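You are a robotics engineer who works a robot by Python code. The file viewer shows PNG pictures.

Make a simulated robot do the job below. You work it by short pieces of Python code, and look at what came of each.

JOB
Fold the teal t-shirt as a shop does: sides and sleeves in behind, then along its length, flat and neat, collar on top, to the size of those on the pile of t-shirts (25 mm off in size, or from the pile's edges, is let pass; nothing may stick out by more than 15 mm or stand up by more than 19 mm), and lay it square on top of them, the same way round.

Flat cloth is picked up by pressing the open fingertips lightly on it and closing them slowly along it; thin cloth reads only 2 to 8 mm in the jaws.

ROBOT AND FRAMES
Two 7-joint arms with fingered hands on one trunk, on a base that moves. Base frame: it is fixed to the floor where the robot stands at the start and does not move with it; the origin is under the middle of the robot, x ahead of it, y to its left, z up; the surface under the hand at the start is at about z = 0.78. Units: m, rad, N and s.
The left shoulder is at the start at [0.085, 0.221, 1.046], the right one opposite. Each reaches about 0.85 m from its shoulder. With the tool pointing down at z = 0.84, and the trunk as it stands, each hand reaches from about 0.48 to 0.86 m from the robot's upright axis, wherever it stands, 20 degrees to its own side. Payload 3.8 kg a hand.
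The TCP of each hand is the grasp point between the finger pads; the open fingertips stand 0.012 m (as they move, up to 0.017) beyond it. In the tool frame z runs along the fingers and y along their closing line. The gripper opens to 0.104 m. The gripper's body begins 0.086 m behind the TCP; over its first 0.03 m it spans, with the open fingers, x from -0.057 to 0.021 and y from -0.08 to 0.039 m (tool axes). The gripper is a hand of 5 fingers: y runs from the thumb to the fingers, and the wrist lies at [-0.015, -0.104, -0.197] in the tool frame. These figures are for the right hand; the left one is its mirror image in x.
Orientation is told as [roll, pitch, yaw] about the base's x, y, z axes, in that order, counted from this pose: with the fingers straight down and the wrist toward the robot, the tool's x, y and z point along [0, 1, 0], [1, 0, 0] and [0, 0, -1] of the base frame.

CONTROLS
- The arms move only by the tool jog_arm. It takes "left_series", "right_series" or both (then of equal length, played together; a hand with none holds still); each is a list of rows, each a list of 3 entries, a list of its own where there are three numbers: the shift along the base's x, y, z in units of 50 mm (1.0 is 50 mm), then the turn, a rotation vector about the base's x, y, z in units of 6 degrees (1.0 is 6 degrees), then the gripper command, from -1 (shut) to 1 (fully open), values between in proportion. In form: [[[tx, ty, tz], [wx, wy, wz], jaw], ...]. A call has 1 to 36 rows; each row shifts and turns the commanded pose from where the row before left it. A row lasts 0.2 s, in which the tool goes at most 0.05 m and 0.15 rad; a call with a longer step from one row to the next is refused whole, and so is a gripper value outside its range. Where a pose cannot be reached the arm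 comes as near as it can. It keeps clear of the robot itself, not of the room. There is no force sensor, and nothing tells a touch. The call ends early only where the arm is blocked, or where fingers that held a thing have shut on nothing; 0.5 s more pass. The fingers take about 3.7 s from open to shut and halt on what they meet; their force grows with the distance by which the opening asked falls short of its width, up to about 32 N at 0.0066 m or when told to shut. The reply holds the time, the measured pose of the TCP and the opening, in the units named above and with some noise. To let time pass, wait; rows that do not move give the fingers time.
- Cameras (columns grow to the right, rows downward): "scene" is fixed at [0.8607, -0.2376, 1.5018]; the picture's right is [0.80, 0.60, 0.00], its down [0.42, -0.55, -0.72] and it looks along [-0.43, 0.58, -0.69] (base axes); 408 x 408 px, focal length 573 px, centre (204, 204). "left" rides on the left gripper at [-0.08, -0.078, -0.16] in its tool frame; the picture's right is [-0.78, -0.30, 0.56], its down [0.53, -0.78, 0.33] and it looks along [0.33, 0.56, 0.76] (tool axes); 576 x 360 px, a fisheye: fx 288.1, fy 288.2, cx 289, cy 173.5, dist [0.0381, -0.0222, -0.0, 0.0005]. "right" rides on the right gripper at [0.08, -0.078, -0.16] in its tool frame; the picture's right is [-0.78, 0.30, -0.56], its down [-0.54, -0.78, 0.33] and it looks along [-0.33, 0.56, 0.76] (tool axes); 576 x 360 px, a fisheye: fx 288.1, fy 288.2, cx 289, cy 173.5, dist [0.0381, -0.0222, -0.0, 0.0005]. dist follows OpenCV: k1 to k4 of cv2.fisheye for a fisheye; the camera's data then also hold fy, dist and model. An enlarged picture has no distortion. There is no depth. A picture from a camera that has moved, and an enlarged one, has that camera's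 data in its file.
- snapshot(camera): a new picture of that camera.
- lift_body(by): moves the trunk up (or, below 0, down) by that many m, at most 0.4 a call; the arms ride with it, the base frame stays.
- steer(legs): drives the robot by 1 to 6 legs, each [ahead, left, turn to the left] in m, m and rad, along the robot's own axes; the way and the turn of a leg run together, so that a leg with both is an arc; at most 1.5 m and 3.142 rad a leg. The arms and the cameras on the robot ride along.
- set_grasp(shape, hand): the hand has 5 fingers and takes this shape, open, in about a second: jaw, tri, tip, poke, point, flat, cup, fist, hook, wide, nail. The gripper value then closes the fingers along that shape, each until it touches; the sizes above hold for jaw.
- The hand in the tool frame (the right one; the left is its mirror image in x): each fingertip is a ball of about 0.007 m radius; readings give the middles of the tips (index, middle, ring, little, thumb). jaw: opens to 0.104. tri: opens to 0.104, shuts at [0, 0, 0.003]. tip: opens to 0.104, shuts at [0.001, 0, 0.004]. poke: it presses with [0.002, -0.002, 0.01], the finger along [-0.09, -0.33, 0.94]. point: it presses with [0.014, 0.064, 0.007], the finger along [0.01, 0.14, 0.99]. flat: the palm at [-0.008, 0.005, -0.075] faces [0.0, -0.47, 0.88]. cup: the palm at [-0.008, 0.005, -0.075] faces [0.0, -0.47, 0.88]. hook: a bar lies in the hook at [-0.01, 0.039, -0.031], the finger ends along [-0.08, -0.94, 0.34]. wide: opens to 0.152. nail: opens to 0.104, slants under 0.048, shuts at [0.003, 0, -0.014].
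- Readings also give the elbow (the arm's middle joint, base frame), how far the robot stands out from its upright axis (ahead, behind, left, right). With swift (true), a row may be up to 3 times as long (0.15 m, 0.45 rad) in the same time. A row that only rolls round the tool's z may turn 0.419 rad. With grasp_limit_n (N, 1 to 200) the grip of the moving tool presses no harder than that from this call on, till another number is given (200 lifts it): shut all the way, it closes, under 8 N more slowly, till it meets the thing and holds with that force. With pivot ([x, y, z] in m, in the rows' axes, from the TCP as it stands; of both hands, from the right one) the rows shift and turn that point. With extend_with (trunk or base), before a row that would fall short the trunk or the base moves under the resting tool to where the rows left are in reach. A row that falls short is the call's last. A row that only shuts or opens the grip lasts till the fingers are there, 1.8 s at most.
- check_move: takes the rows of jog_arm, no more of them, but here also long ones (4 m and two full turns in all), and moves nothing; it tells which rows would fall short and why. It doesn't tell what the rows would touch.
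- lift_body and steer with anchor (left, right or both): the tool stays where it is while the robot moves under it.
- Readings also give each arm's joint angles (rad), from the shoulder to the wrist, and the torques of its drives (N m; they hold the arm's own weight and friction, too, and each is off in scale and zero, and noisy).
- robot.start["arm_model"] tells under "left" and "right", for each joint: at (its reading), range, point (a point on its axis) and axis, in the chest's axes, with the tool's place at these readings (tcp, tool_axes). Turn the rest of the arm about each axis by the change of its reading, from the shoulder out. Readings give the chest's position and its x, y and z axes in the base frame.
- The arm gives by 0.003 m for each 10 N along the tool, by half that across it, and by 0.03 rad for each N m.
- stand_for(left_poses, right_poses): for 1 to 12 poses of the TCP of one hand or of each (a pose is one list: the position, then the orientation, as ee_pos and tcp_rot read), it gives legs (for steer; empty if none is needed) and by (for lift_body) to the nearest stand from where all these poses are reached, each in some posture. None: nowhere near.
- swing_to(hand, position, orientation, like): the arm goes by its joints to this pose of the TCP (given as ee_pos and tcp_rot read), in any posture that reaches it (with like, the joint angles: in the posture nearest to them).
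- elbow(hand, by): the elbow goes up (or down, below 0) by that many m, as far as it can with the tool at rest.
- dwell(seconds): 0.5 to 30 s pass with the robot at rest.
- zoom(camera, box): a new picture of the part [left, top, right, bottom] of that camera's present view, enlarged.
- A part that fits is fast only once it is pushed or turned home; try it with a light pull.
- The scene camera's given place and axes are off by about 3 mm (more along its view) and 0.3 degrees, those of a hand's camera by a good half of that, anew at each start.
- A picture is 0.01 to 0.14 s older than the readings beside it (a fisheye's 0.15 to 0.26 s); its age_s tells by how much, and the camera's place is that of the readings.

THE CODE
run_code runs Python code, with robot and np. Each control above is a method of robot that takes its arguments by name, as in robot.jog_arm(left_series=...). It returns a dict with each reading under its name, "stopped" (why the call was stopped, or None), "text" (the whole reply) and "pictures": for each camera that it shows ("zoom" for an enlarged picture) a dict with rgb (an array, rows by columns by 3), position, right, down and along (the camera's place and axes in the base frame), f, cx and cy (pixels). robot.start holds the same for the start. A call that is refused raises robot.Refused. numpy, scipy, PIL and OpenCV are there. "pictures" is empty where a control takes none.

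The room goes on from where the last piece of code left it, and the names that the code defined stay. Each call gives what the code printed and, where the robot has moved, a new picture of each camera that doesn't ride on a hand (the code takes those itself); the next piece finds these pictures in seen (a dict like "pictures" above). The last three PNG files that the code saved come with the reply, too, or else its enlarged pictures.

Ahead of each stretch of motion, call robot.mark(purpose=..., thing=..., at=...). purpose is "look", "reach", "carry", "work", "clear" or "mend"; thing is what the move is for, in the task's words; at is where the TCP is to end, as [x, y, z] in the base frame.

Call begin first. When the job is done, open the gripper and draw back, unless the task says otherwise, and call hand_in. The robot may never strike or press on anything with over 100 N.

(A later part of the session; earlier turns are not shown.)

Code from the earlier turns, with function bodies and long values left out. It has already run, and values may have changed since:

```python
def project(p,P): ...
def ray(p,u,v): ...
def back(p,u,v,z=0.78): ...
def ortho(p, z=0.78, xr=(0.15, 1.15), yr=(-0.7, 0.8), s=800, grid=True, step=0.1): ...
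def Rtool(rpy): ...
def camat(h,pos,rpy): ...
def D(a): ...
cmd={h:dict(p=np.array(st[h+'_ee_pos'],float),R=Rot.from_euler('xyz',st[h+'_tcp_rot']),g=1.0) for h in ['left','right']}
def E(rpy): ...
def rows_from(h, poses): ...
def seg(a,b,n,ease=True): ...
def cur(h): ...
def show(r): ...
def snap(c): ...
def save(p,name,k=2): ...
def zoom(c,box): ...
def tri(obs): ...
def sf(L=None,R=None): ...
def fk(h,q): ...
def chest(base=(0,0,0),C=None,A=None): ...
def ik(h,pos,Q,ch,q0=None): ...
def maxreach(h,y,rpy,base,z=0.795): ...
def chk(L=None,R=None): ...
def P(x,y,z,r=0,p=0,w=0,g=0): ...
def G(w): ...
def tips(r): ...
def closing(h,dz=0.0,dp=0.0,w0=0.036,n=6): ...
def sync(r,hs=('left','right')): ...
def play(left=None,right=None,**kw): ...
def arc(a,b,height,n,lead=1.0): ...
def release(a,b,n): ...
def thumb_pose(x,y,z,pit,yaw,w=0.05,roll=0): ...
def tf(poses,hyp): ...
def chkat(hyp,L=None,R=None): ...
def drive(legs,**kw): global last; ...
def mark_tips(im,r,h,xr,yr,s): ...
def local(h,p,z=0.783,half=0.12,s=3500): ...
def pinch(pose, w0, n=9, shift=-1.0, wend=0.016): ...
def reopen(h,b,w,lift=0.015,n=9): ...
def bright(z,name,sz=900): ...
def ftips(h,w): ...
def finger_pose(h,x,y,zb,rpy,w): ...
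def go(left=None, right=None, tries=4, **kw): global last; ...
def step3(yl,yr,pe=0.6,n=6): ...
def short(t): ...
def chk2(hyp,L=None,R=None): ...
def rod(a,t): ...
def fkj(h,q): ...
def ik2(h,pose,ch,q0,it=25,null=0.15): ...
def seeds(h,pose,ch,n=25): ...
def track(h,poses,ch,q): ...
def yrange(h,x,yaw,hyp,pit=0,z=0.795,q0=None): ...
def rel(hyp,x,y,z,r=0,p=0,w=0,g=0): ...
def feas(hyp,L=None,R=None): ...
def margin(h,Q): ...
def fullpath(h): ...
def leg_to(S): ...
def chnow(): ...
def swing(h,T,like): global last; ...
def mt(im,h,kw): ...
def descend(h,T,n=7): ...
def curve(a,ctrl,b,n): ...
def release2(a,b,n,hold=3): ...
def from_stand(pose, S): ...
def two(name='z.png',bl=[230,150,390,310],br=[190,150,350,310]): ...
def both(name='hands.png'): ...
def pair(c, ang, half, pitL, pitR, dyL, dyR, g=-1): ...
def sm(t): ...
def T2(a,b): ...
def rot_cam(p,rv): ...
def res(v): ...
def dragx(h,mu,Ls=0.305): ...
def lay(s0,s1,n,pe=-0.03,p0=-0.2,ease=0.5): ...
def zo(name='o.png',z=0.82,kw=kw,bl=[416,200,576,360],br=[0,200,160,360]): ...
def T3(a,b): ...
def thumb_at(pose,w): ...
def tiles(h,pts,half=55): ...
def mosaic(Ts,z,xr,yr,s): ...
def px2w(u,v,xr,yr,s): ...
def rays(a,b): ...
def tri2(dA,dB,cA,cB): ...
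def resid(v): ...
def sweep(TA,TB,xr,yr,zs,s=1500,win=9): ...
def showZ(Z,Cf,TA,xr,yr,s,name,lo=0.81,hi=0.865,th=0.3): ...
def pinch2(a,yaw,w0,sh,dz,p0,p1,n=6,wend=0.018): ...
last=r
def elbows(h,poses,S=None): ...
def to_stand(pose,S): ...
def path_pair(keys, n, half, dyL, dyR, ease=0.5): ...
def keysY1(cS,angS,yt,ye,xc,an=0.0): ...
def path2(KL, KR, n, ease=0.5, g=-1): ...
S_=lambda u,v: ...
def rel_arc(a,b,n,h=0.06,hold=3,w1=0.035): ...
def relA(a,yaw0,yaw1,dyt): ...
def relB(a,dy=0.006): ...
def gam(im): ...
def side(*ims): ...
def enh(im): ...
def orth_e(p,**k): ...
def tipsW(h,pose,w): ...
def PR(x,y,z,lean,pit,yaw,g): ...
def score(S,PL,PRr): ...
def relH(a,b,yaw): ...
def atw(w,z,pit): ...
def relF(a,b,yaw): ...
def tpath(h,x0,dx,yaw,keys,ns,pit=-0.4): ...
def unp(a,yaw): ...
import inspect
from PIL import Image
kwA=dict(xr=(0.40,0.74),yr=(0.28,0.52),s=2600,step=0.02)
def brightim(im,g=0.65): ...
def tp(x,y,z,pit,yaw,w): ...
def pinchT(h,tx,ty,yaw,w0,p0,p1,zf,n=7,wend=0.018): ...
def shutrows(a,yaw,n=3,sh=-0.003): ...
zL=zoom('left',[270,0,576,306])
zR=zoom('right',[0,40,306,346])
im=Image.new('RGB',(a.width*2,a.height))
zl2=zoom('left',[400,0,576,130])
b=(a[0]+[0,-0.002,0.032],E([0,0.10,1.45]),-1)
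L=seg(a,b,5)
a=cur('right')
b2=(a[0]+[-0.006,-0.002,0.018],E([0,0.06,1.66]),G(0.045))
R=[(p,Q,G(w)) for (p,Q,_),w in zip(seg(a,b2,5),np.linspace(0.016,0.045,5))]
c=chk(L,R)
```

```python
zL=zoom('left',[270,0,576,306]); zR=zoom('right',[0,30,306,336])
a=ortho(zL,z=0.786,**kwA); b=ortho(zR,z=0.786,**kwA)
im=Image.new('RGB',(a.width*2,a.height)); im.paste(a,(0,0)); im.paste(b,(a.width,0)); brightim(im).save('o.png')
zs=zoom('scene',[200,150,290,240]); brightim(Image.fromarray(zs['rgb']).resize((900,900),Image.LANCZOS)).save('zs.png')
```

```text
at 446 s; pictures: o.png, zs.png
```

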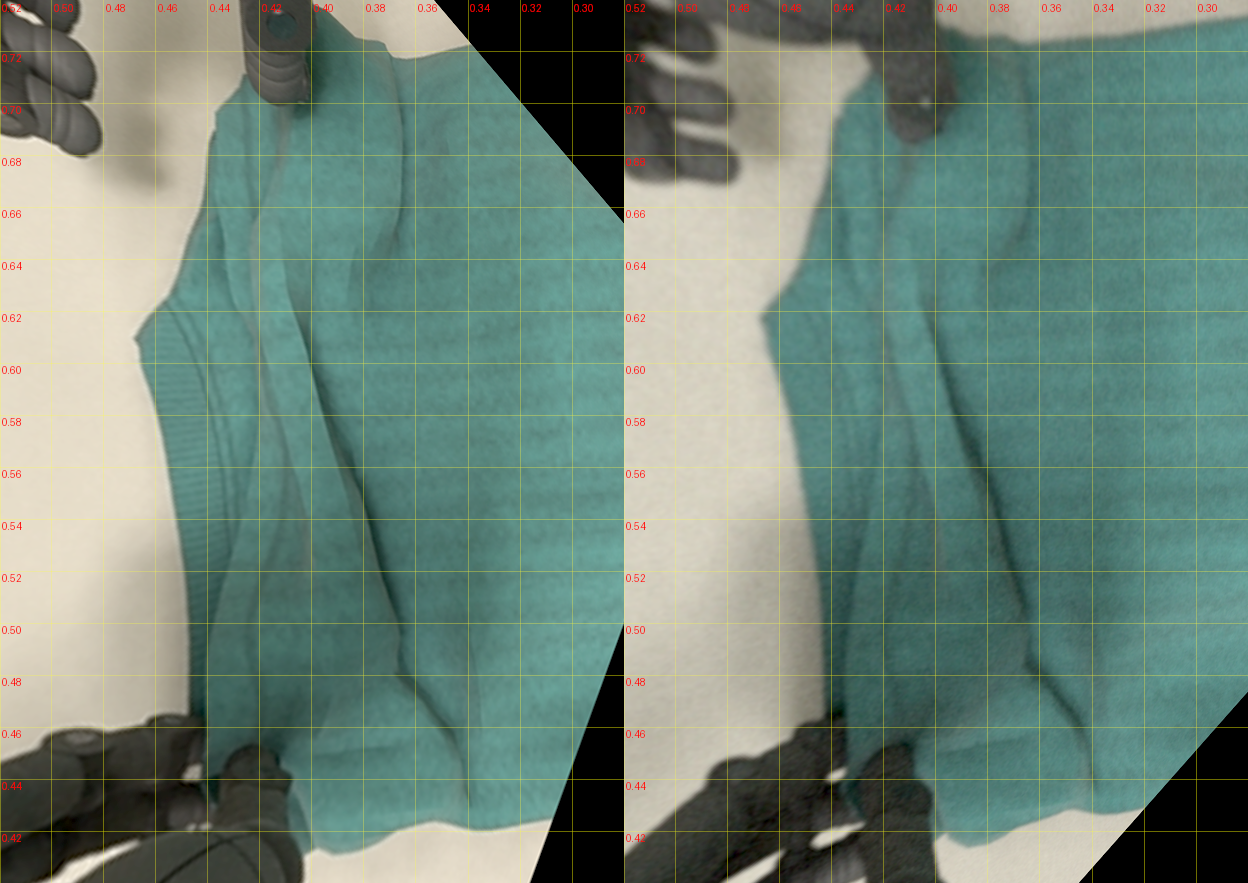

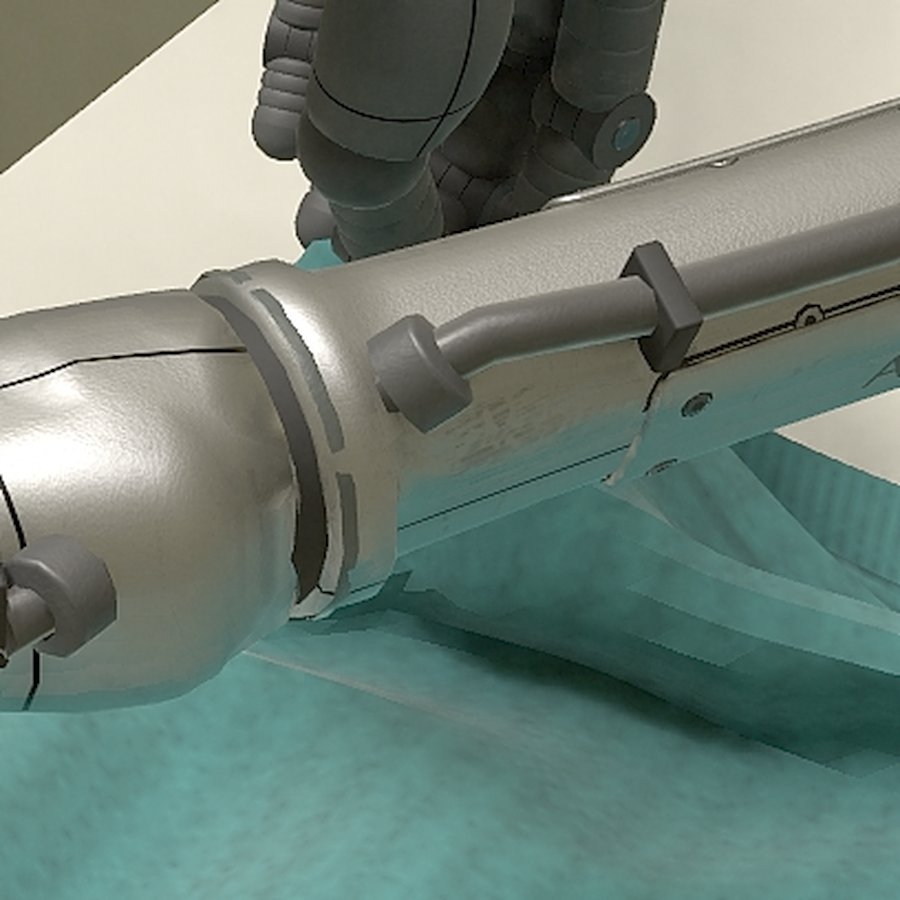

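```python
zs=zoom('scene',[225,160,375,260])
zL=zoom('left',[270,0,576,306])
kwB=dict(xr=(0.42,0.70),yr=(0.38,0.52),s=3600,step=0.02)
a=ortho(zL,z=0.786,**kwB); b=ortho(zs,z=0.786,**kwB); c_=ortho(zR,z=0.786,**kwB)
im=Image.new('RGB',(a.width*3,a.height)); im.paste(a,(0,0)); im.paste(b,(a.width,0)); im.paste(c_,(2*a.width,0)); brightim(im).save('o.png')
print(zL['position'],zR['position'],zs['position'])
z1=zoom('left',[280,160,360,240]); z2=zoom('right',[40,50,110,120])
im=Image.new('RGB',(1400,700))
for i,z in enumerate([z1,z2]): im.paste(brightim(Image.fromarray(z['rgb']).resize((700,700),Image.LANCZOS),0.5),(700*i,0))
im.save('z.png')
```

```text
[0.5309 0.3387 0.9933] [0.5894 0.3483 1.0119] [ 0.8607 -0.2376  1.5018]
at 446 s; pictures: o.png, z.png
```

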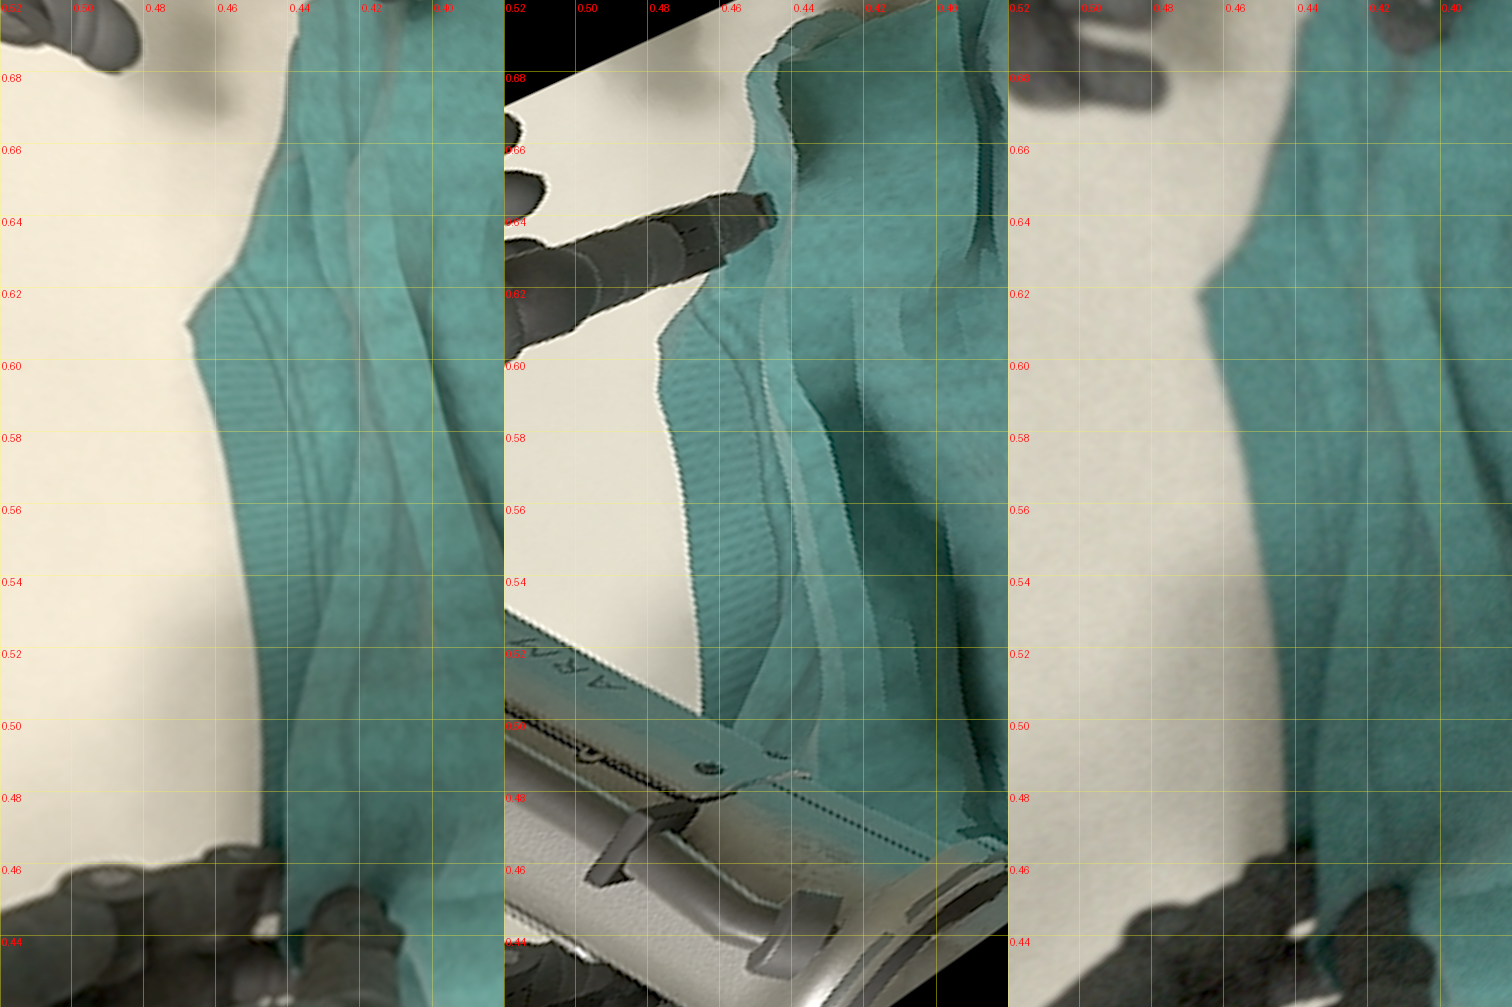

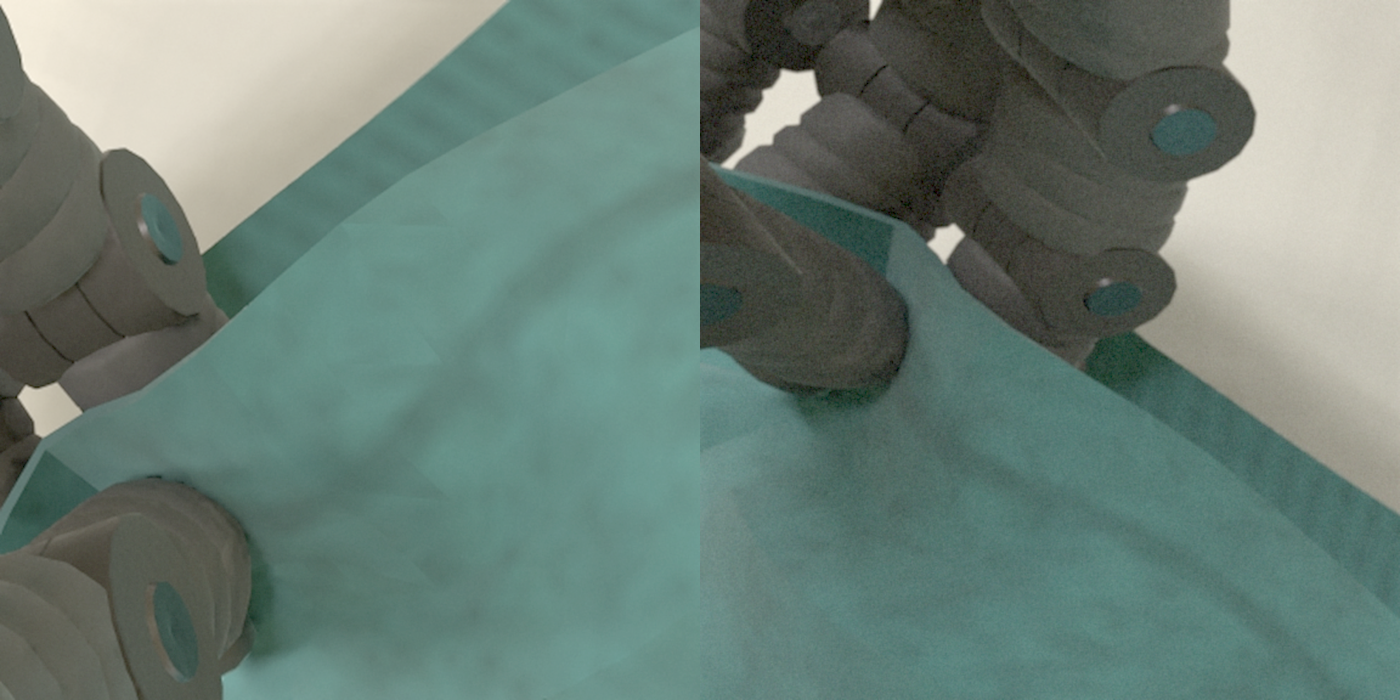

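```python
wR=0.039
def tpf(h,x,y,zf,pit,yaw,w):
    a=thumb_pose(x,y,0.8,pit,yaw,w); T=tipsW(h,a,w); q=a[0].copy(); q[2]+=zf-T[:2,2].min(); return (q,a[1],a[2])
aR=tpf('right',0.662,0.393,0.7885,0.11,1.66,wR)
print(np.round(tipsW('right',aR,wR),4))
m=(aR[0]+[-0.0015,0.020,0.026],aR[1],aR[2])
R=seg(cur('right'),m,3,ease=False)+seg(m,aR,5,ease=False)
c=chk(None,R); print(c)
if 'every row' in c:
    robot.mark(purpose='mend',thing='teal t-shirt, far shoulder and hem',at=[float(v) for v in aR[0]])
    go(None,R)
    zR=zoom('right',[170,130,350,310]); brightim(Image.fromarray(zR['rgb']).resize((900,900),Image.LANCZOS)).save('z.png')
    zs=zoom('scene',[290,175,390,275]); save(zs,'zs.png',k=2)
    zl2=zoom('left',[430,0,576,146]); brightim(Image.fromarray(zl2['rgb']).resize((900,900),Image.LANCZOS)).save('l.png')
    print(last['right_fingertips'])
```

```text
[[0.6513 0.4448 0.7885]
 [0.6683 0.4463 0.7885]
 [0.6852 0.4483 0.7925]
 [0.6997 0.4539 0.8041]
 [0.662  0.393  0.7953]]
every row is in reach
t 448.3 stopped None
left [0.4591, 0.4098, 0.8277] [0.0, 0.098, 1.45] w 0.0048 elb [0.213, 0.5439, 1.149] cmd [0.4594 0.4102 0.8286]
right [0.6584, 0.4196, 0.7974] [-0.002, 0.107, 1.658] w 0.0382 elb [0.506, 0.0608, 1.0341] cmd [0.6596 0.4196 0.7954]
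base [0.079, 0.0763, 0.446] chest [0.1212, 0.0978, 1.0575] [-0.137, 0.319]
[[0.0061, 0.0267, 0.0036], [-0.0118, 0.026, 0.0038], [-0.0277, 0.0269, 0.0002], [-0.043, 0.0283, -0.012], [0.0004, -0.0256, 0.0026]]
at 449 s; pictures: scene, z.png, zs.png, l.png
```

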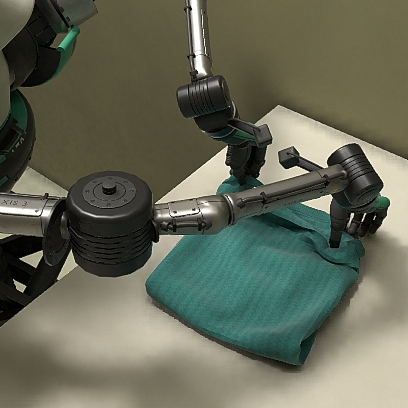

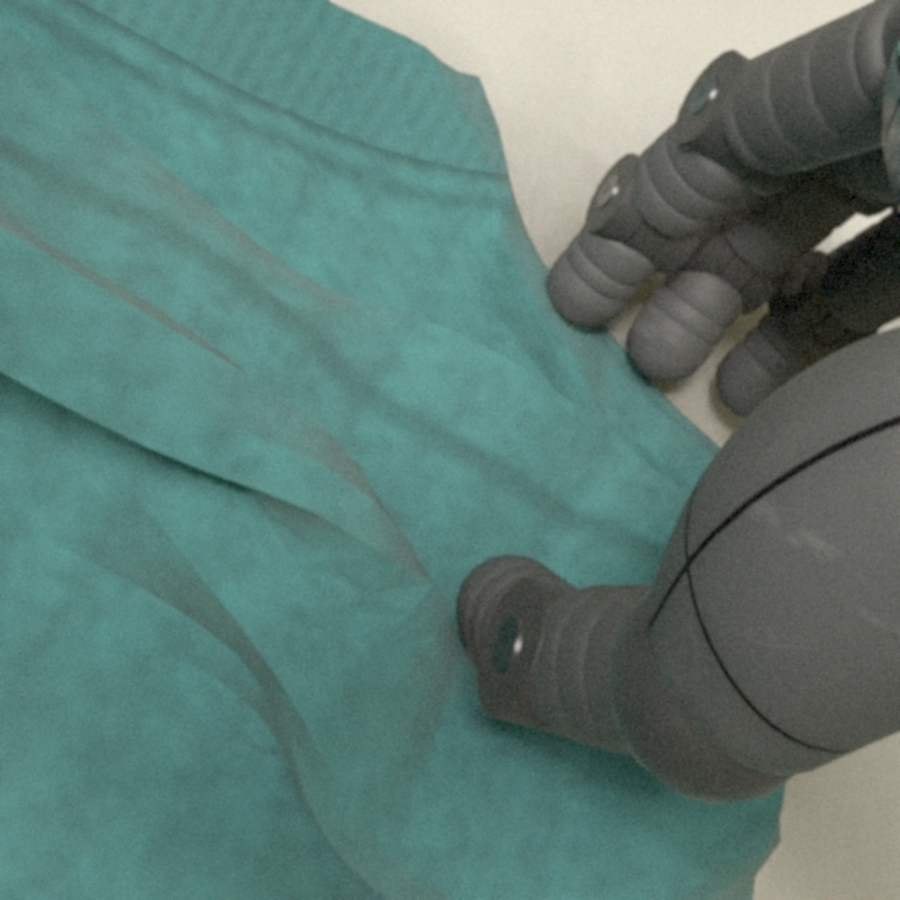

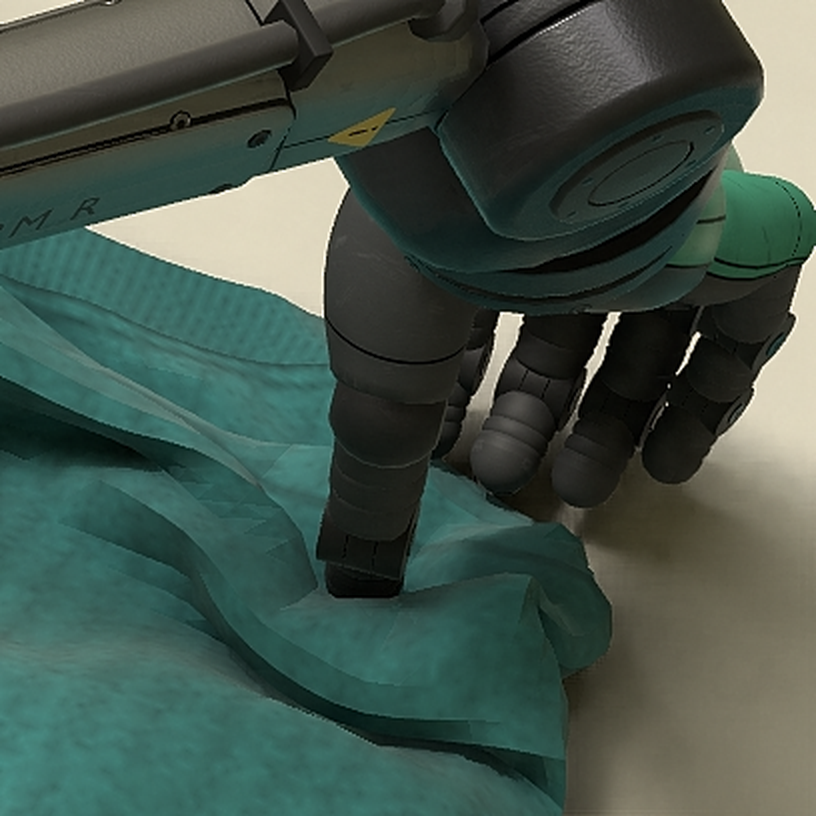

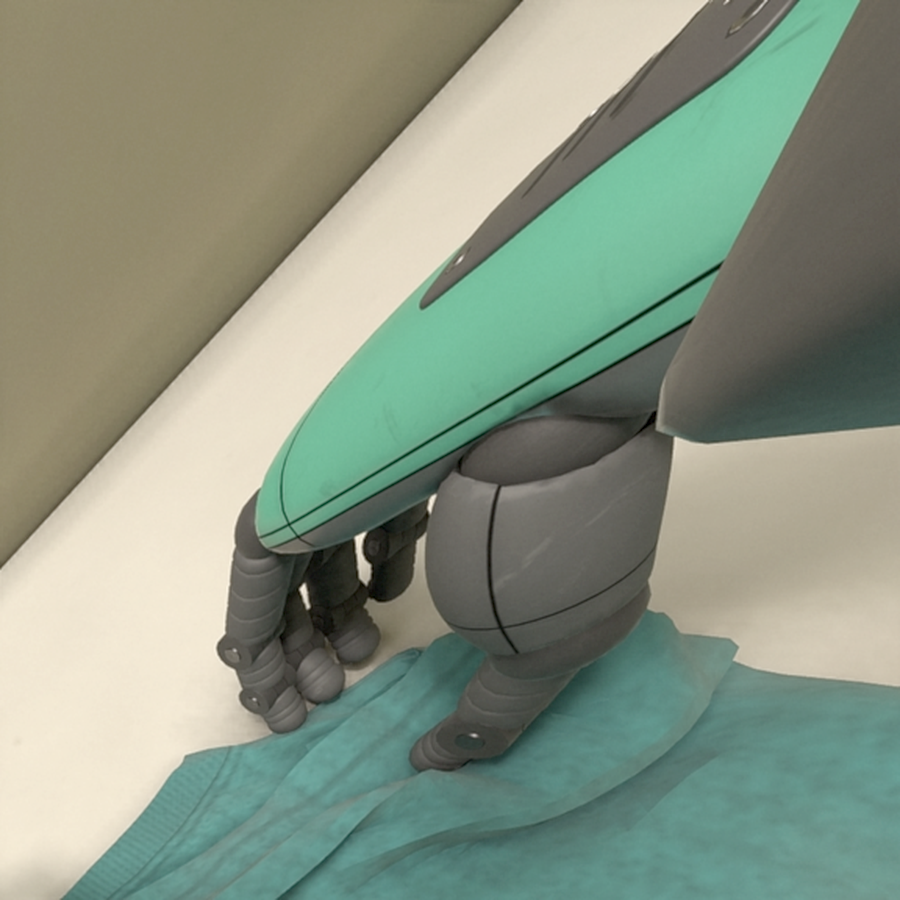

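```python
R=pinchT('right',0.6615,0.393,1.66,wR,0.13,0.17,0.7868,n=8)
R+=shutrows(R[-1],1.66)
c=chk(None,R); print(c)
if 'every row' in c:
    robot.mark(purpose='mend',thing='teal t-shirt, far shoulder and hem',at=[float(v) for v in R[-1][0]])
    go(None,R)
    zR=zoom('right',[200,150,350,300]); brightim(Image.fromarray(zR['rgb']).resize((900,900),Image.LANCZOS)).save('z.png')
    zs=zoom('scene',[290,175,390,275]); save(zs,'zs.png',k=2)
    zl2=zoom('left',[440,70,540,170]); brightim(Image.fromarray(zl2['rgb']).resize((900,900),Image.LANCZOS)).save('l.png')
    print(last['right_fingertips'])
```

```text
every row is in reach
t 451.9 stopped None
left [0.4591, 0.4097, 0.8276] [0.0, 0.098, 1.45] w 0.0048 elb [0.213, 0.5429, 1.148] cmd [0.4594 0.4102 0.8286]
right [0.66, 0.4061, 0.7956] [-0.002, 0.169, 1.661] w 0.0104 elb [0.5059, 0.0599, 1.037] cmd [0.6603 0.4062 0.7934]
base [0.079, 0.0763, 0.446] chest [0.1213, 0.0979, 1.0574] [-0.137, 0.319]
[[0.0062, 0.0108, 0.0028], [-0.0113, 0.0113, 0.0029], [-0.0286, 0.0098, 0.0008], [-0.0427, 0.0096, -0.0118], [0.0015, -0.0053, -0.0001]]
at 453 s; pictures: scene, z.png, zs.png, l.png
```

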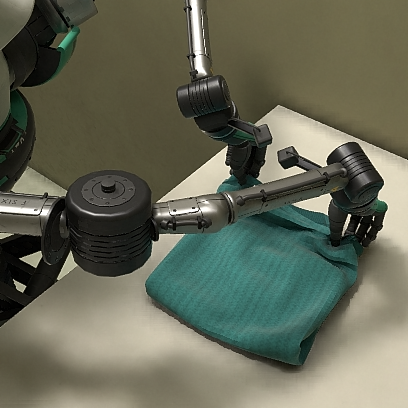

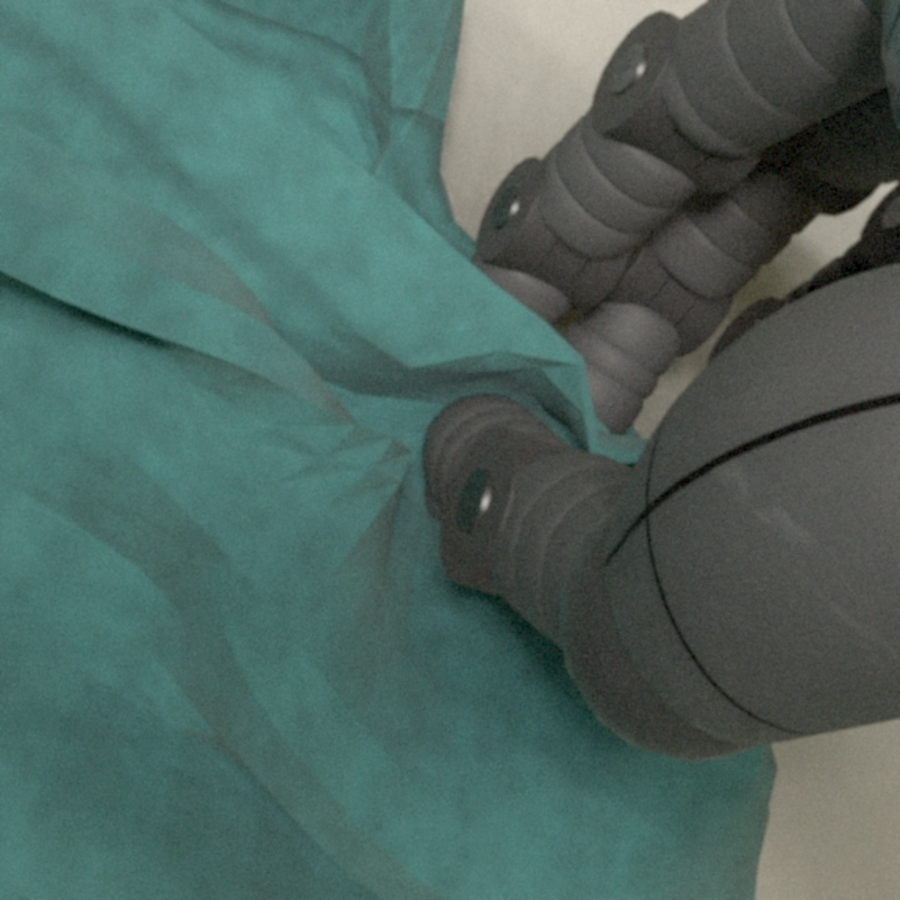

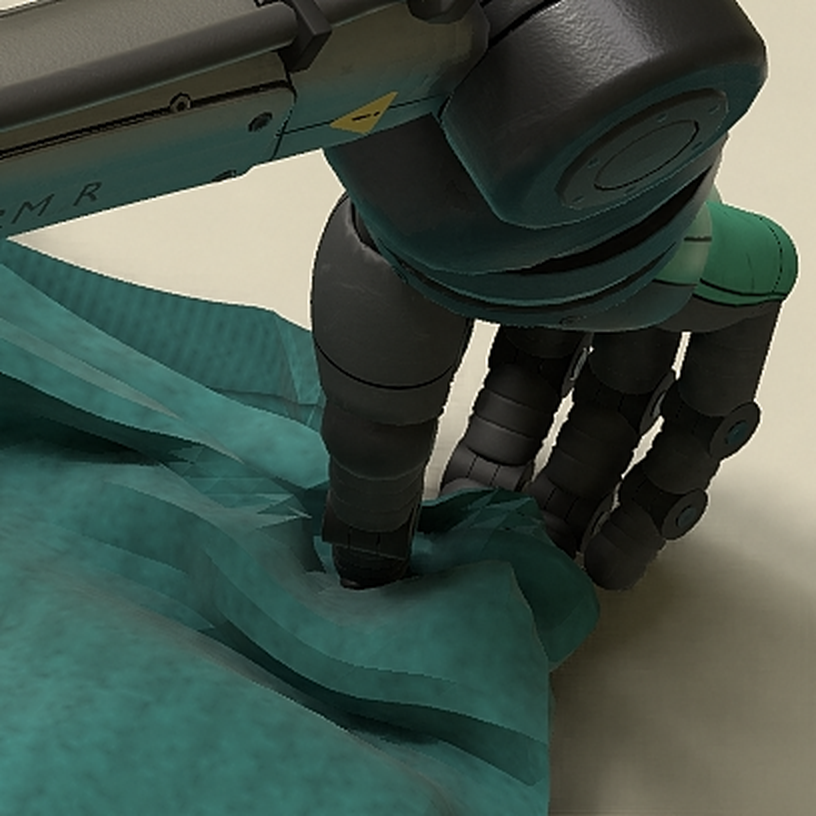

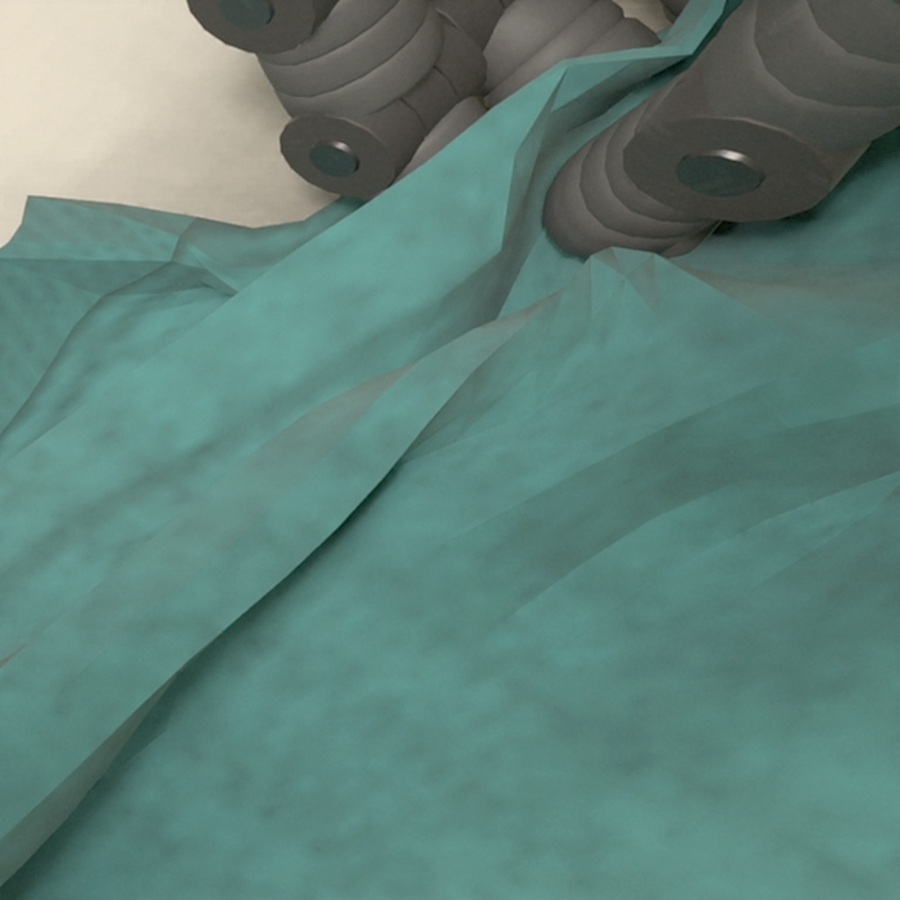

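```python
cmd['left']['g']=-1; cmd['right']['g']=-1
bL=(np.array([0.4600,0.396,0.872]),E([0,0.0,1.45]),-1); bR=(np.array([0.6605,0.398,0.862]),E([0,0.03,1.66]),-1)
L=seg(cur('left'),bL,7); R=seg(cur('right'),bR,7)
c=chk(L,R); print(c)
if 'every row' in c:
    robot.mark(purpose='carry',thing='folded teal t-shirt',at=[float(v) for v in bR[0]])
    go(L,R)
    pl_,pr_=both('hands.png')
    zs=zoom('scene',[190,130,390,330]); brightim(Image.fromarray(zs['rgb']).resize((1000,1000),Image.LANCZOS),0.8).save('zs.png')
    print(last['left_fingertips'],last['right_fingertips'])
```

```text
every row is in reach
t 454.5 stopped None
left [0.4599, 0.3952, 0.8719] [-0.002, 0.0, 1.45] w 0.0048 elb [0.221, 0.5239, 1.1738] cmd [0.46  0.396 0.872]
right [0.6609, 0.3966, 0.8624] [0.0, 0.028, 1.662] w 0.0072 elb [0.529, 0.0092, 1.0591] cmd [0.6605 0.398  0.862 ]
base [0.079, 0.0762, 0.446] chest [0.1222, 0.0977, 1.0564] [-0.137, 0.319]
[[-0.0069, 0.0098, 0.0041], [0.0113, 0.0077, 0.0027], [0.0282, 0.0051, 0.0007], [0.0419, 0.0062, -0.012], [0.0001, -0.0018, -0.0004]] [[0.0055, 0.0092, 0.0047], [-0.0122, 0.0098, 0.0032], [-0.0274, 0.0054, 0.0014], [-0.0422, 0.0073, -0.0119], [0.0012, -0.0048, 0.001]]
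at 455 s; pictures: scene, hands.png, zs.png
```

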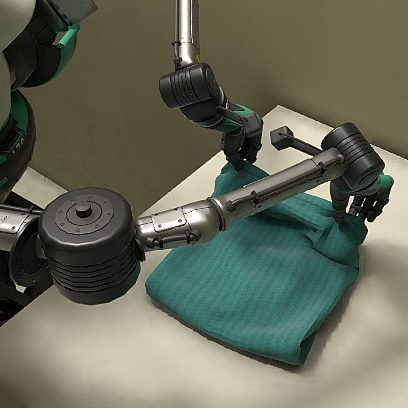

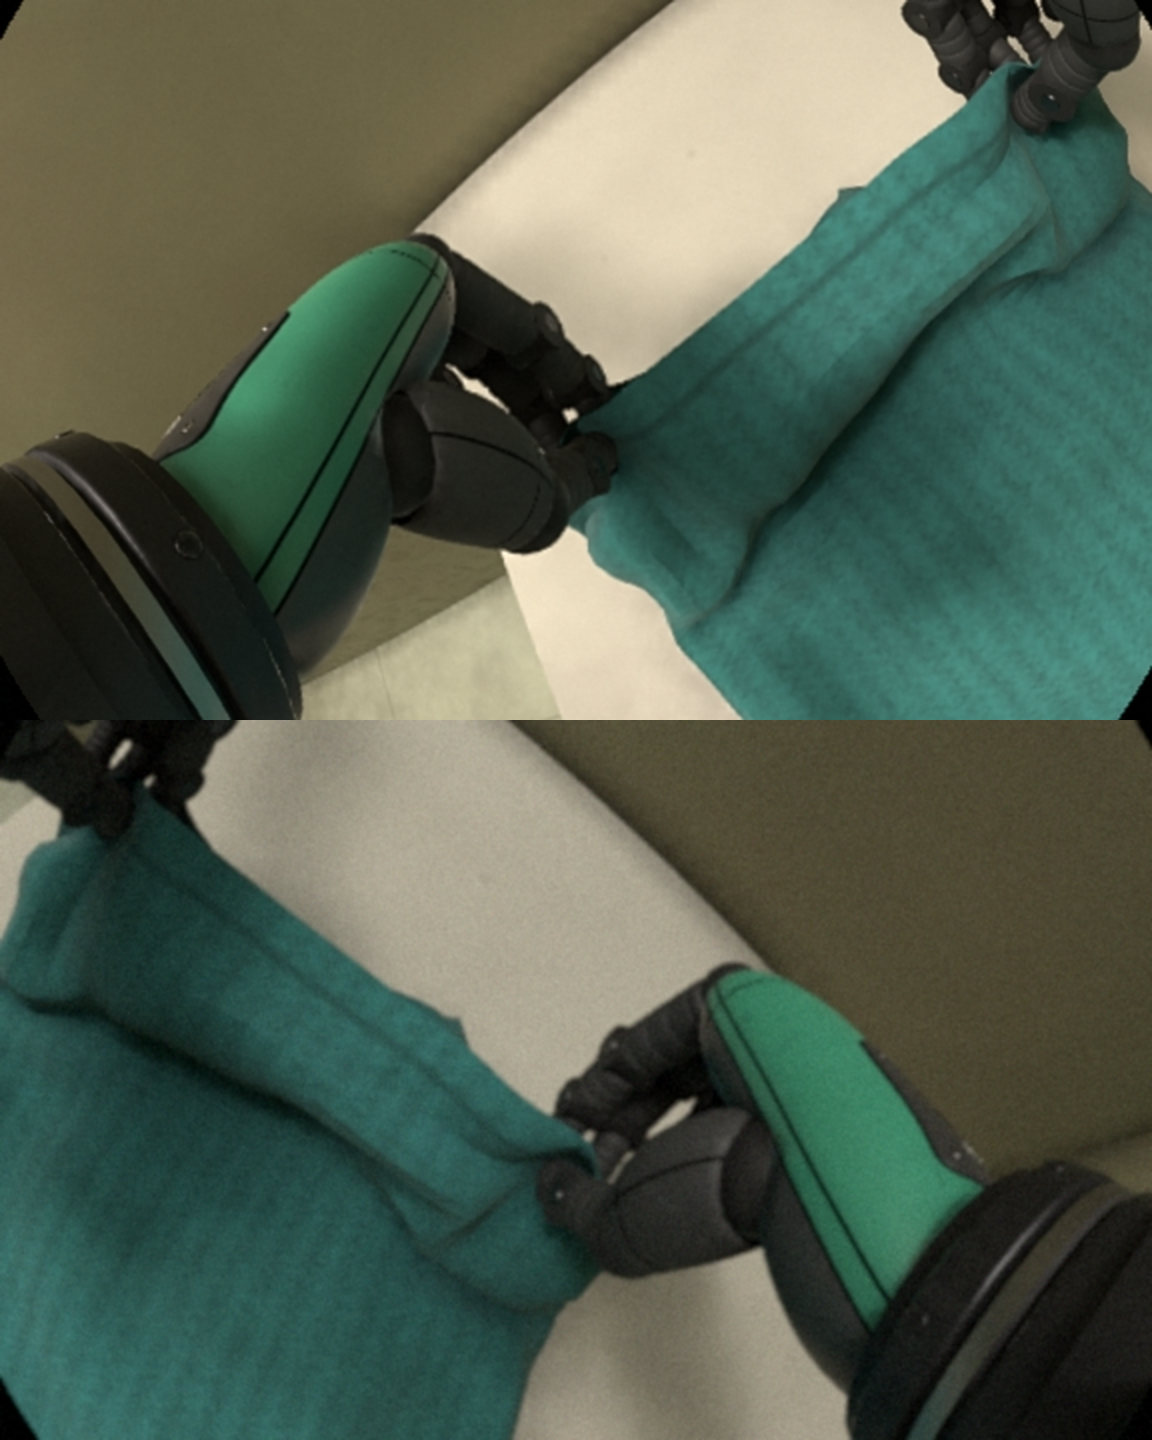

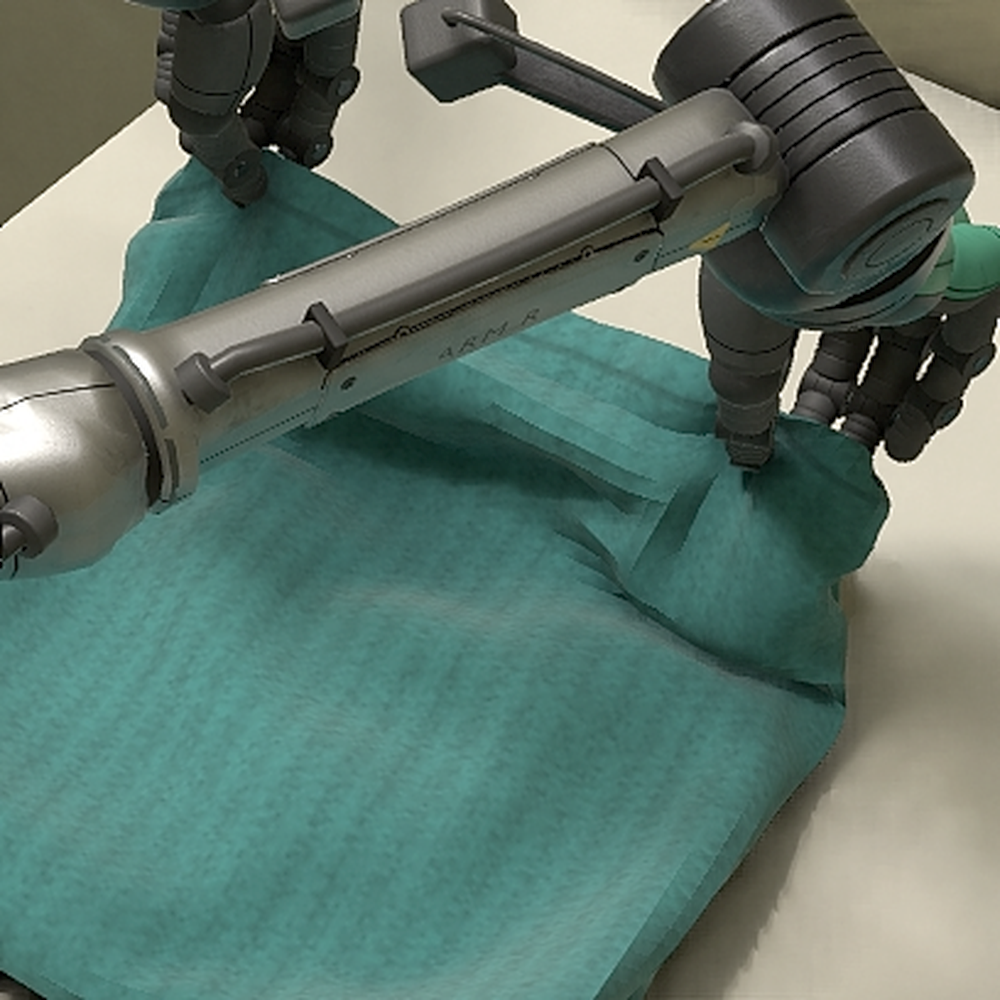

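```python
z1=zoom('left',[395,70,455,130]); z2=zoom('right',[200,120,260,180]); z3=zoom('left',[280,165,340,225]); z4=zoom('right',[65,25,125,85])
im=Image.new('RGB',(1400,1400))
for i,z in enumerate([z1,z2,z3,z4]): im.paste(brightim(Image.fromarray(z['rgb']).resize((700,700),Image.LANCZOS),0.55),(700*(i%2),700*(i//2)))
im.save('z.png'); print(z1['rgb'].shape)
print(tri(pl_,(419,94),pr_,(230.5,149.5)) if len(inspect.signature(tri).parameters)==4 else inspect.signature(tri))
```

```text
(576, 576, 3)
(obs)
at 455 s; pictures: z.png
```

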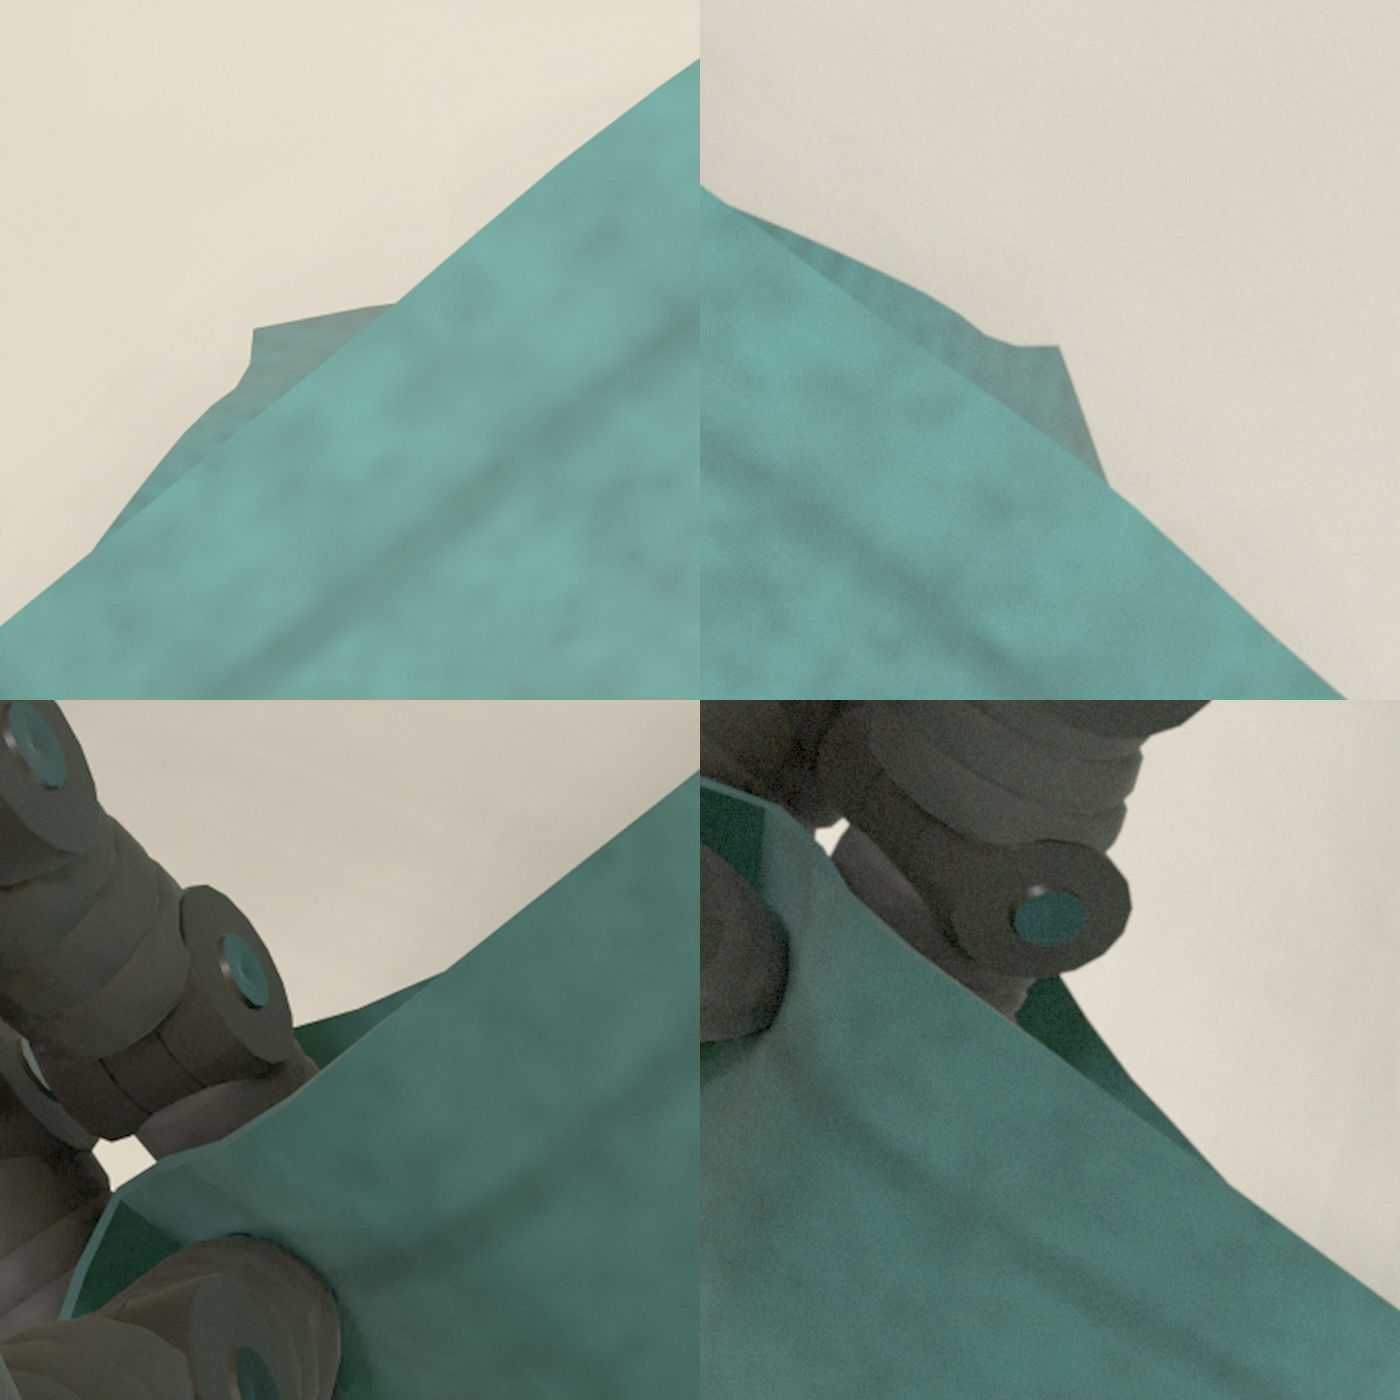

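```python
k=576/700
u1,v1=254*k,329*k; u2,v2=(1060-700)*k,346*k
for z in [0.786,0.80,0.815,0.83,0.845]:
    print(z,np.round(back(z1,u1,v1,z),4),np.round(back(z2,u2,v2,z),4))
zs=zoom('scene',[320,180,390,290]); brightim(Image.fromarray(zs['rgb']).resize((1000,1000),Image.LANCZOS),0.6).save('zs.png')
```

```text
0.786 [0.6035 0.4682 0.786 ] [0.6087 0.4679 0.786 ]
0.8 [0.5993 0.459  0.8   ] [0.6074 0.459  0.8   ]
0.815 [0.5947 0.4493 0.815 ] [0.6061 0.4496 0.815 ]
0.83 [0.5902 0.4395 0.83  ] [0.6047 0.4401 0.83  ]
0.845 [0.5856 0.4297 0.845 ] [0.6034 0.4306 0.845 ]
at 455 s; pictures: zs.png
```

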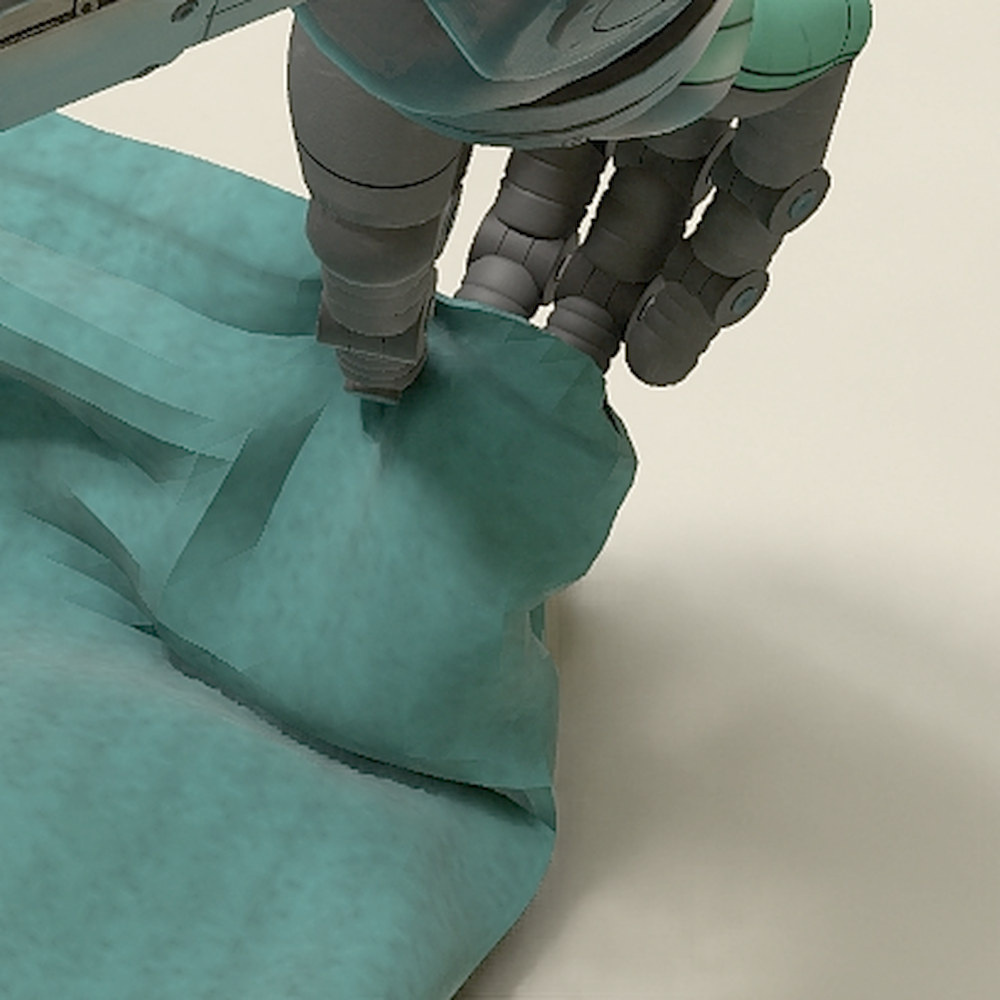

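```python
cmd['left']['g']=-1; cmd['right']['g']=-1
KL=[[0.460,0.396,0.872,0.0,1.45],[0.460,0.404,0.848,0.03,1.45],[0.460,0.407,0.832,0.05,1.45],[0.460,0.405,0.827,0.05,1.45],[0.460,0.404,0.826,0.05,1.45]]
KR=[[0.6605,0.398,0.862,0.03,1.66],[0.660,0.406,0.830,0.03,1.66],[0.660,0.402,0.808,0.02,1.66],[0.661,0.384,0.803,0.0,1.66],[0.6615,0.378,0.7985,0.0,1.66]]
L,R=path2(KL,KR,9)
a=R[-1]; d=np.array([np.cos(1.66),np.sin(1.66),0])
for w in [0.016,0.023,0.030,0.037,0.044,0.047]:
    R.append((a[0]+d*(w-0.004)/2+[0,0,0.0005],a[1],G(w))); L.append(L[-1])
c=chk(L,R); print(c)
if 'every row' in c:
    robot.mark(purpose='mend',thing='teal t-shirt, far shoulder and hem',at=[float(v) for v in R[-1][0]])
    go(L,R)
    zR=zoom('right',[170,110,350,290]); brightim(Image.fromarray(zR['rgb']).resize((900,900),Image.LANCZOS)).save('z.png')
    zs=zoom('scene',[290,175,390,275]); save(zs,'zs.png',k=2)
    zl2=zoom('left',[410,20,576,186]); brightim(Image.fromarray(zl2['rgb']).resize((900,900),Image.LANCZOS)).save('l.png')
    print(last['right_fingertips'])
```

```text
every row is in reach
t 458.1 stopped None
left [0.4597, 0.4041, 0.8253] [0.002, 0.046, 1.449] w 0.0048 elb [0.2251, 0.5339, 1.1511] cmd [0.46  0.404 0.826]
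right [0.6597, 0.3986, 0.8004] [-0.002, 0.003, 1.66] w 0.0532 elb [0.5289, 0.0073, 1.0271] cmd [0.6596 0.3994 0.799 ]
base [0.079, 0.0762, 0.446] chest [0.1214, 0.0977, 1.0579] [-0.137, 0.319]
[[0.0057, 0.0302, 0.0041], [-0.0118, 0.0304, 0.0037], [-0.0281, 0.0304, 0.0016], [-0.0424, 0.0332, -0.012], [-0.0003, -0.0375, 0.0014]]
at 459 s; pictures: scene, z.png, zs.png, l.png
```

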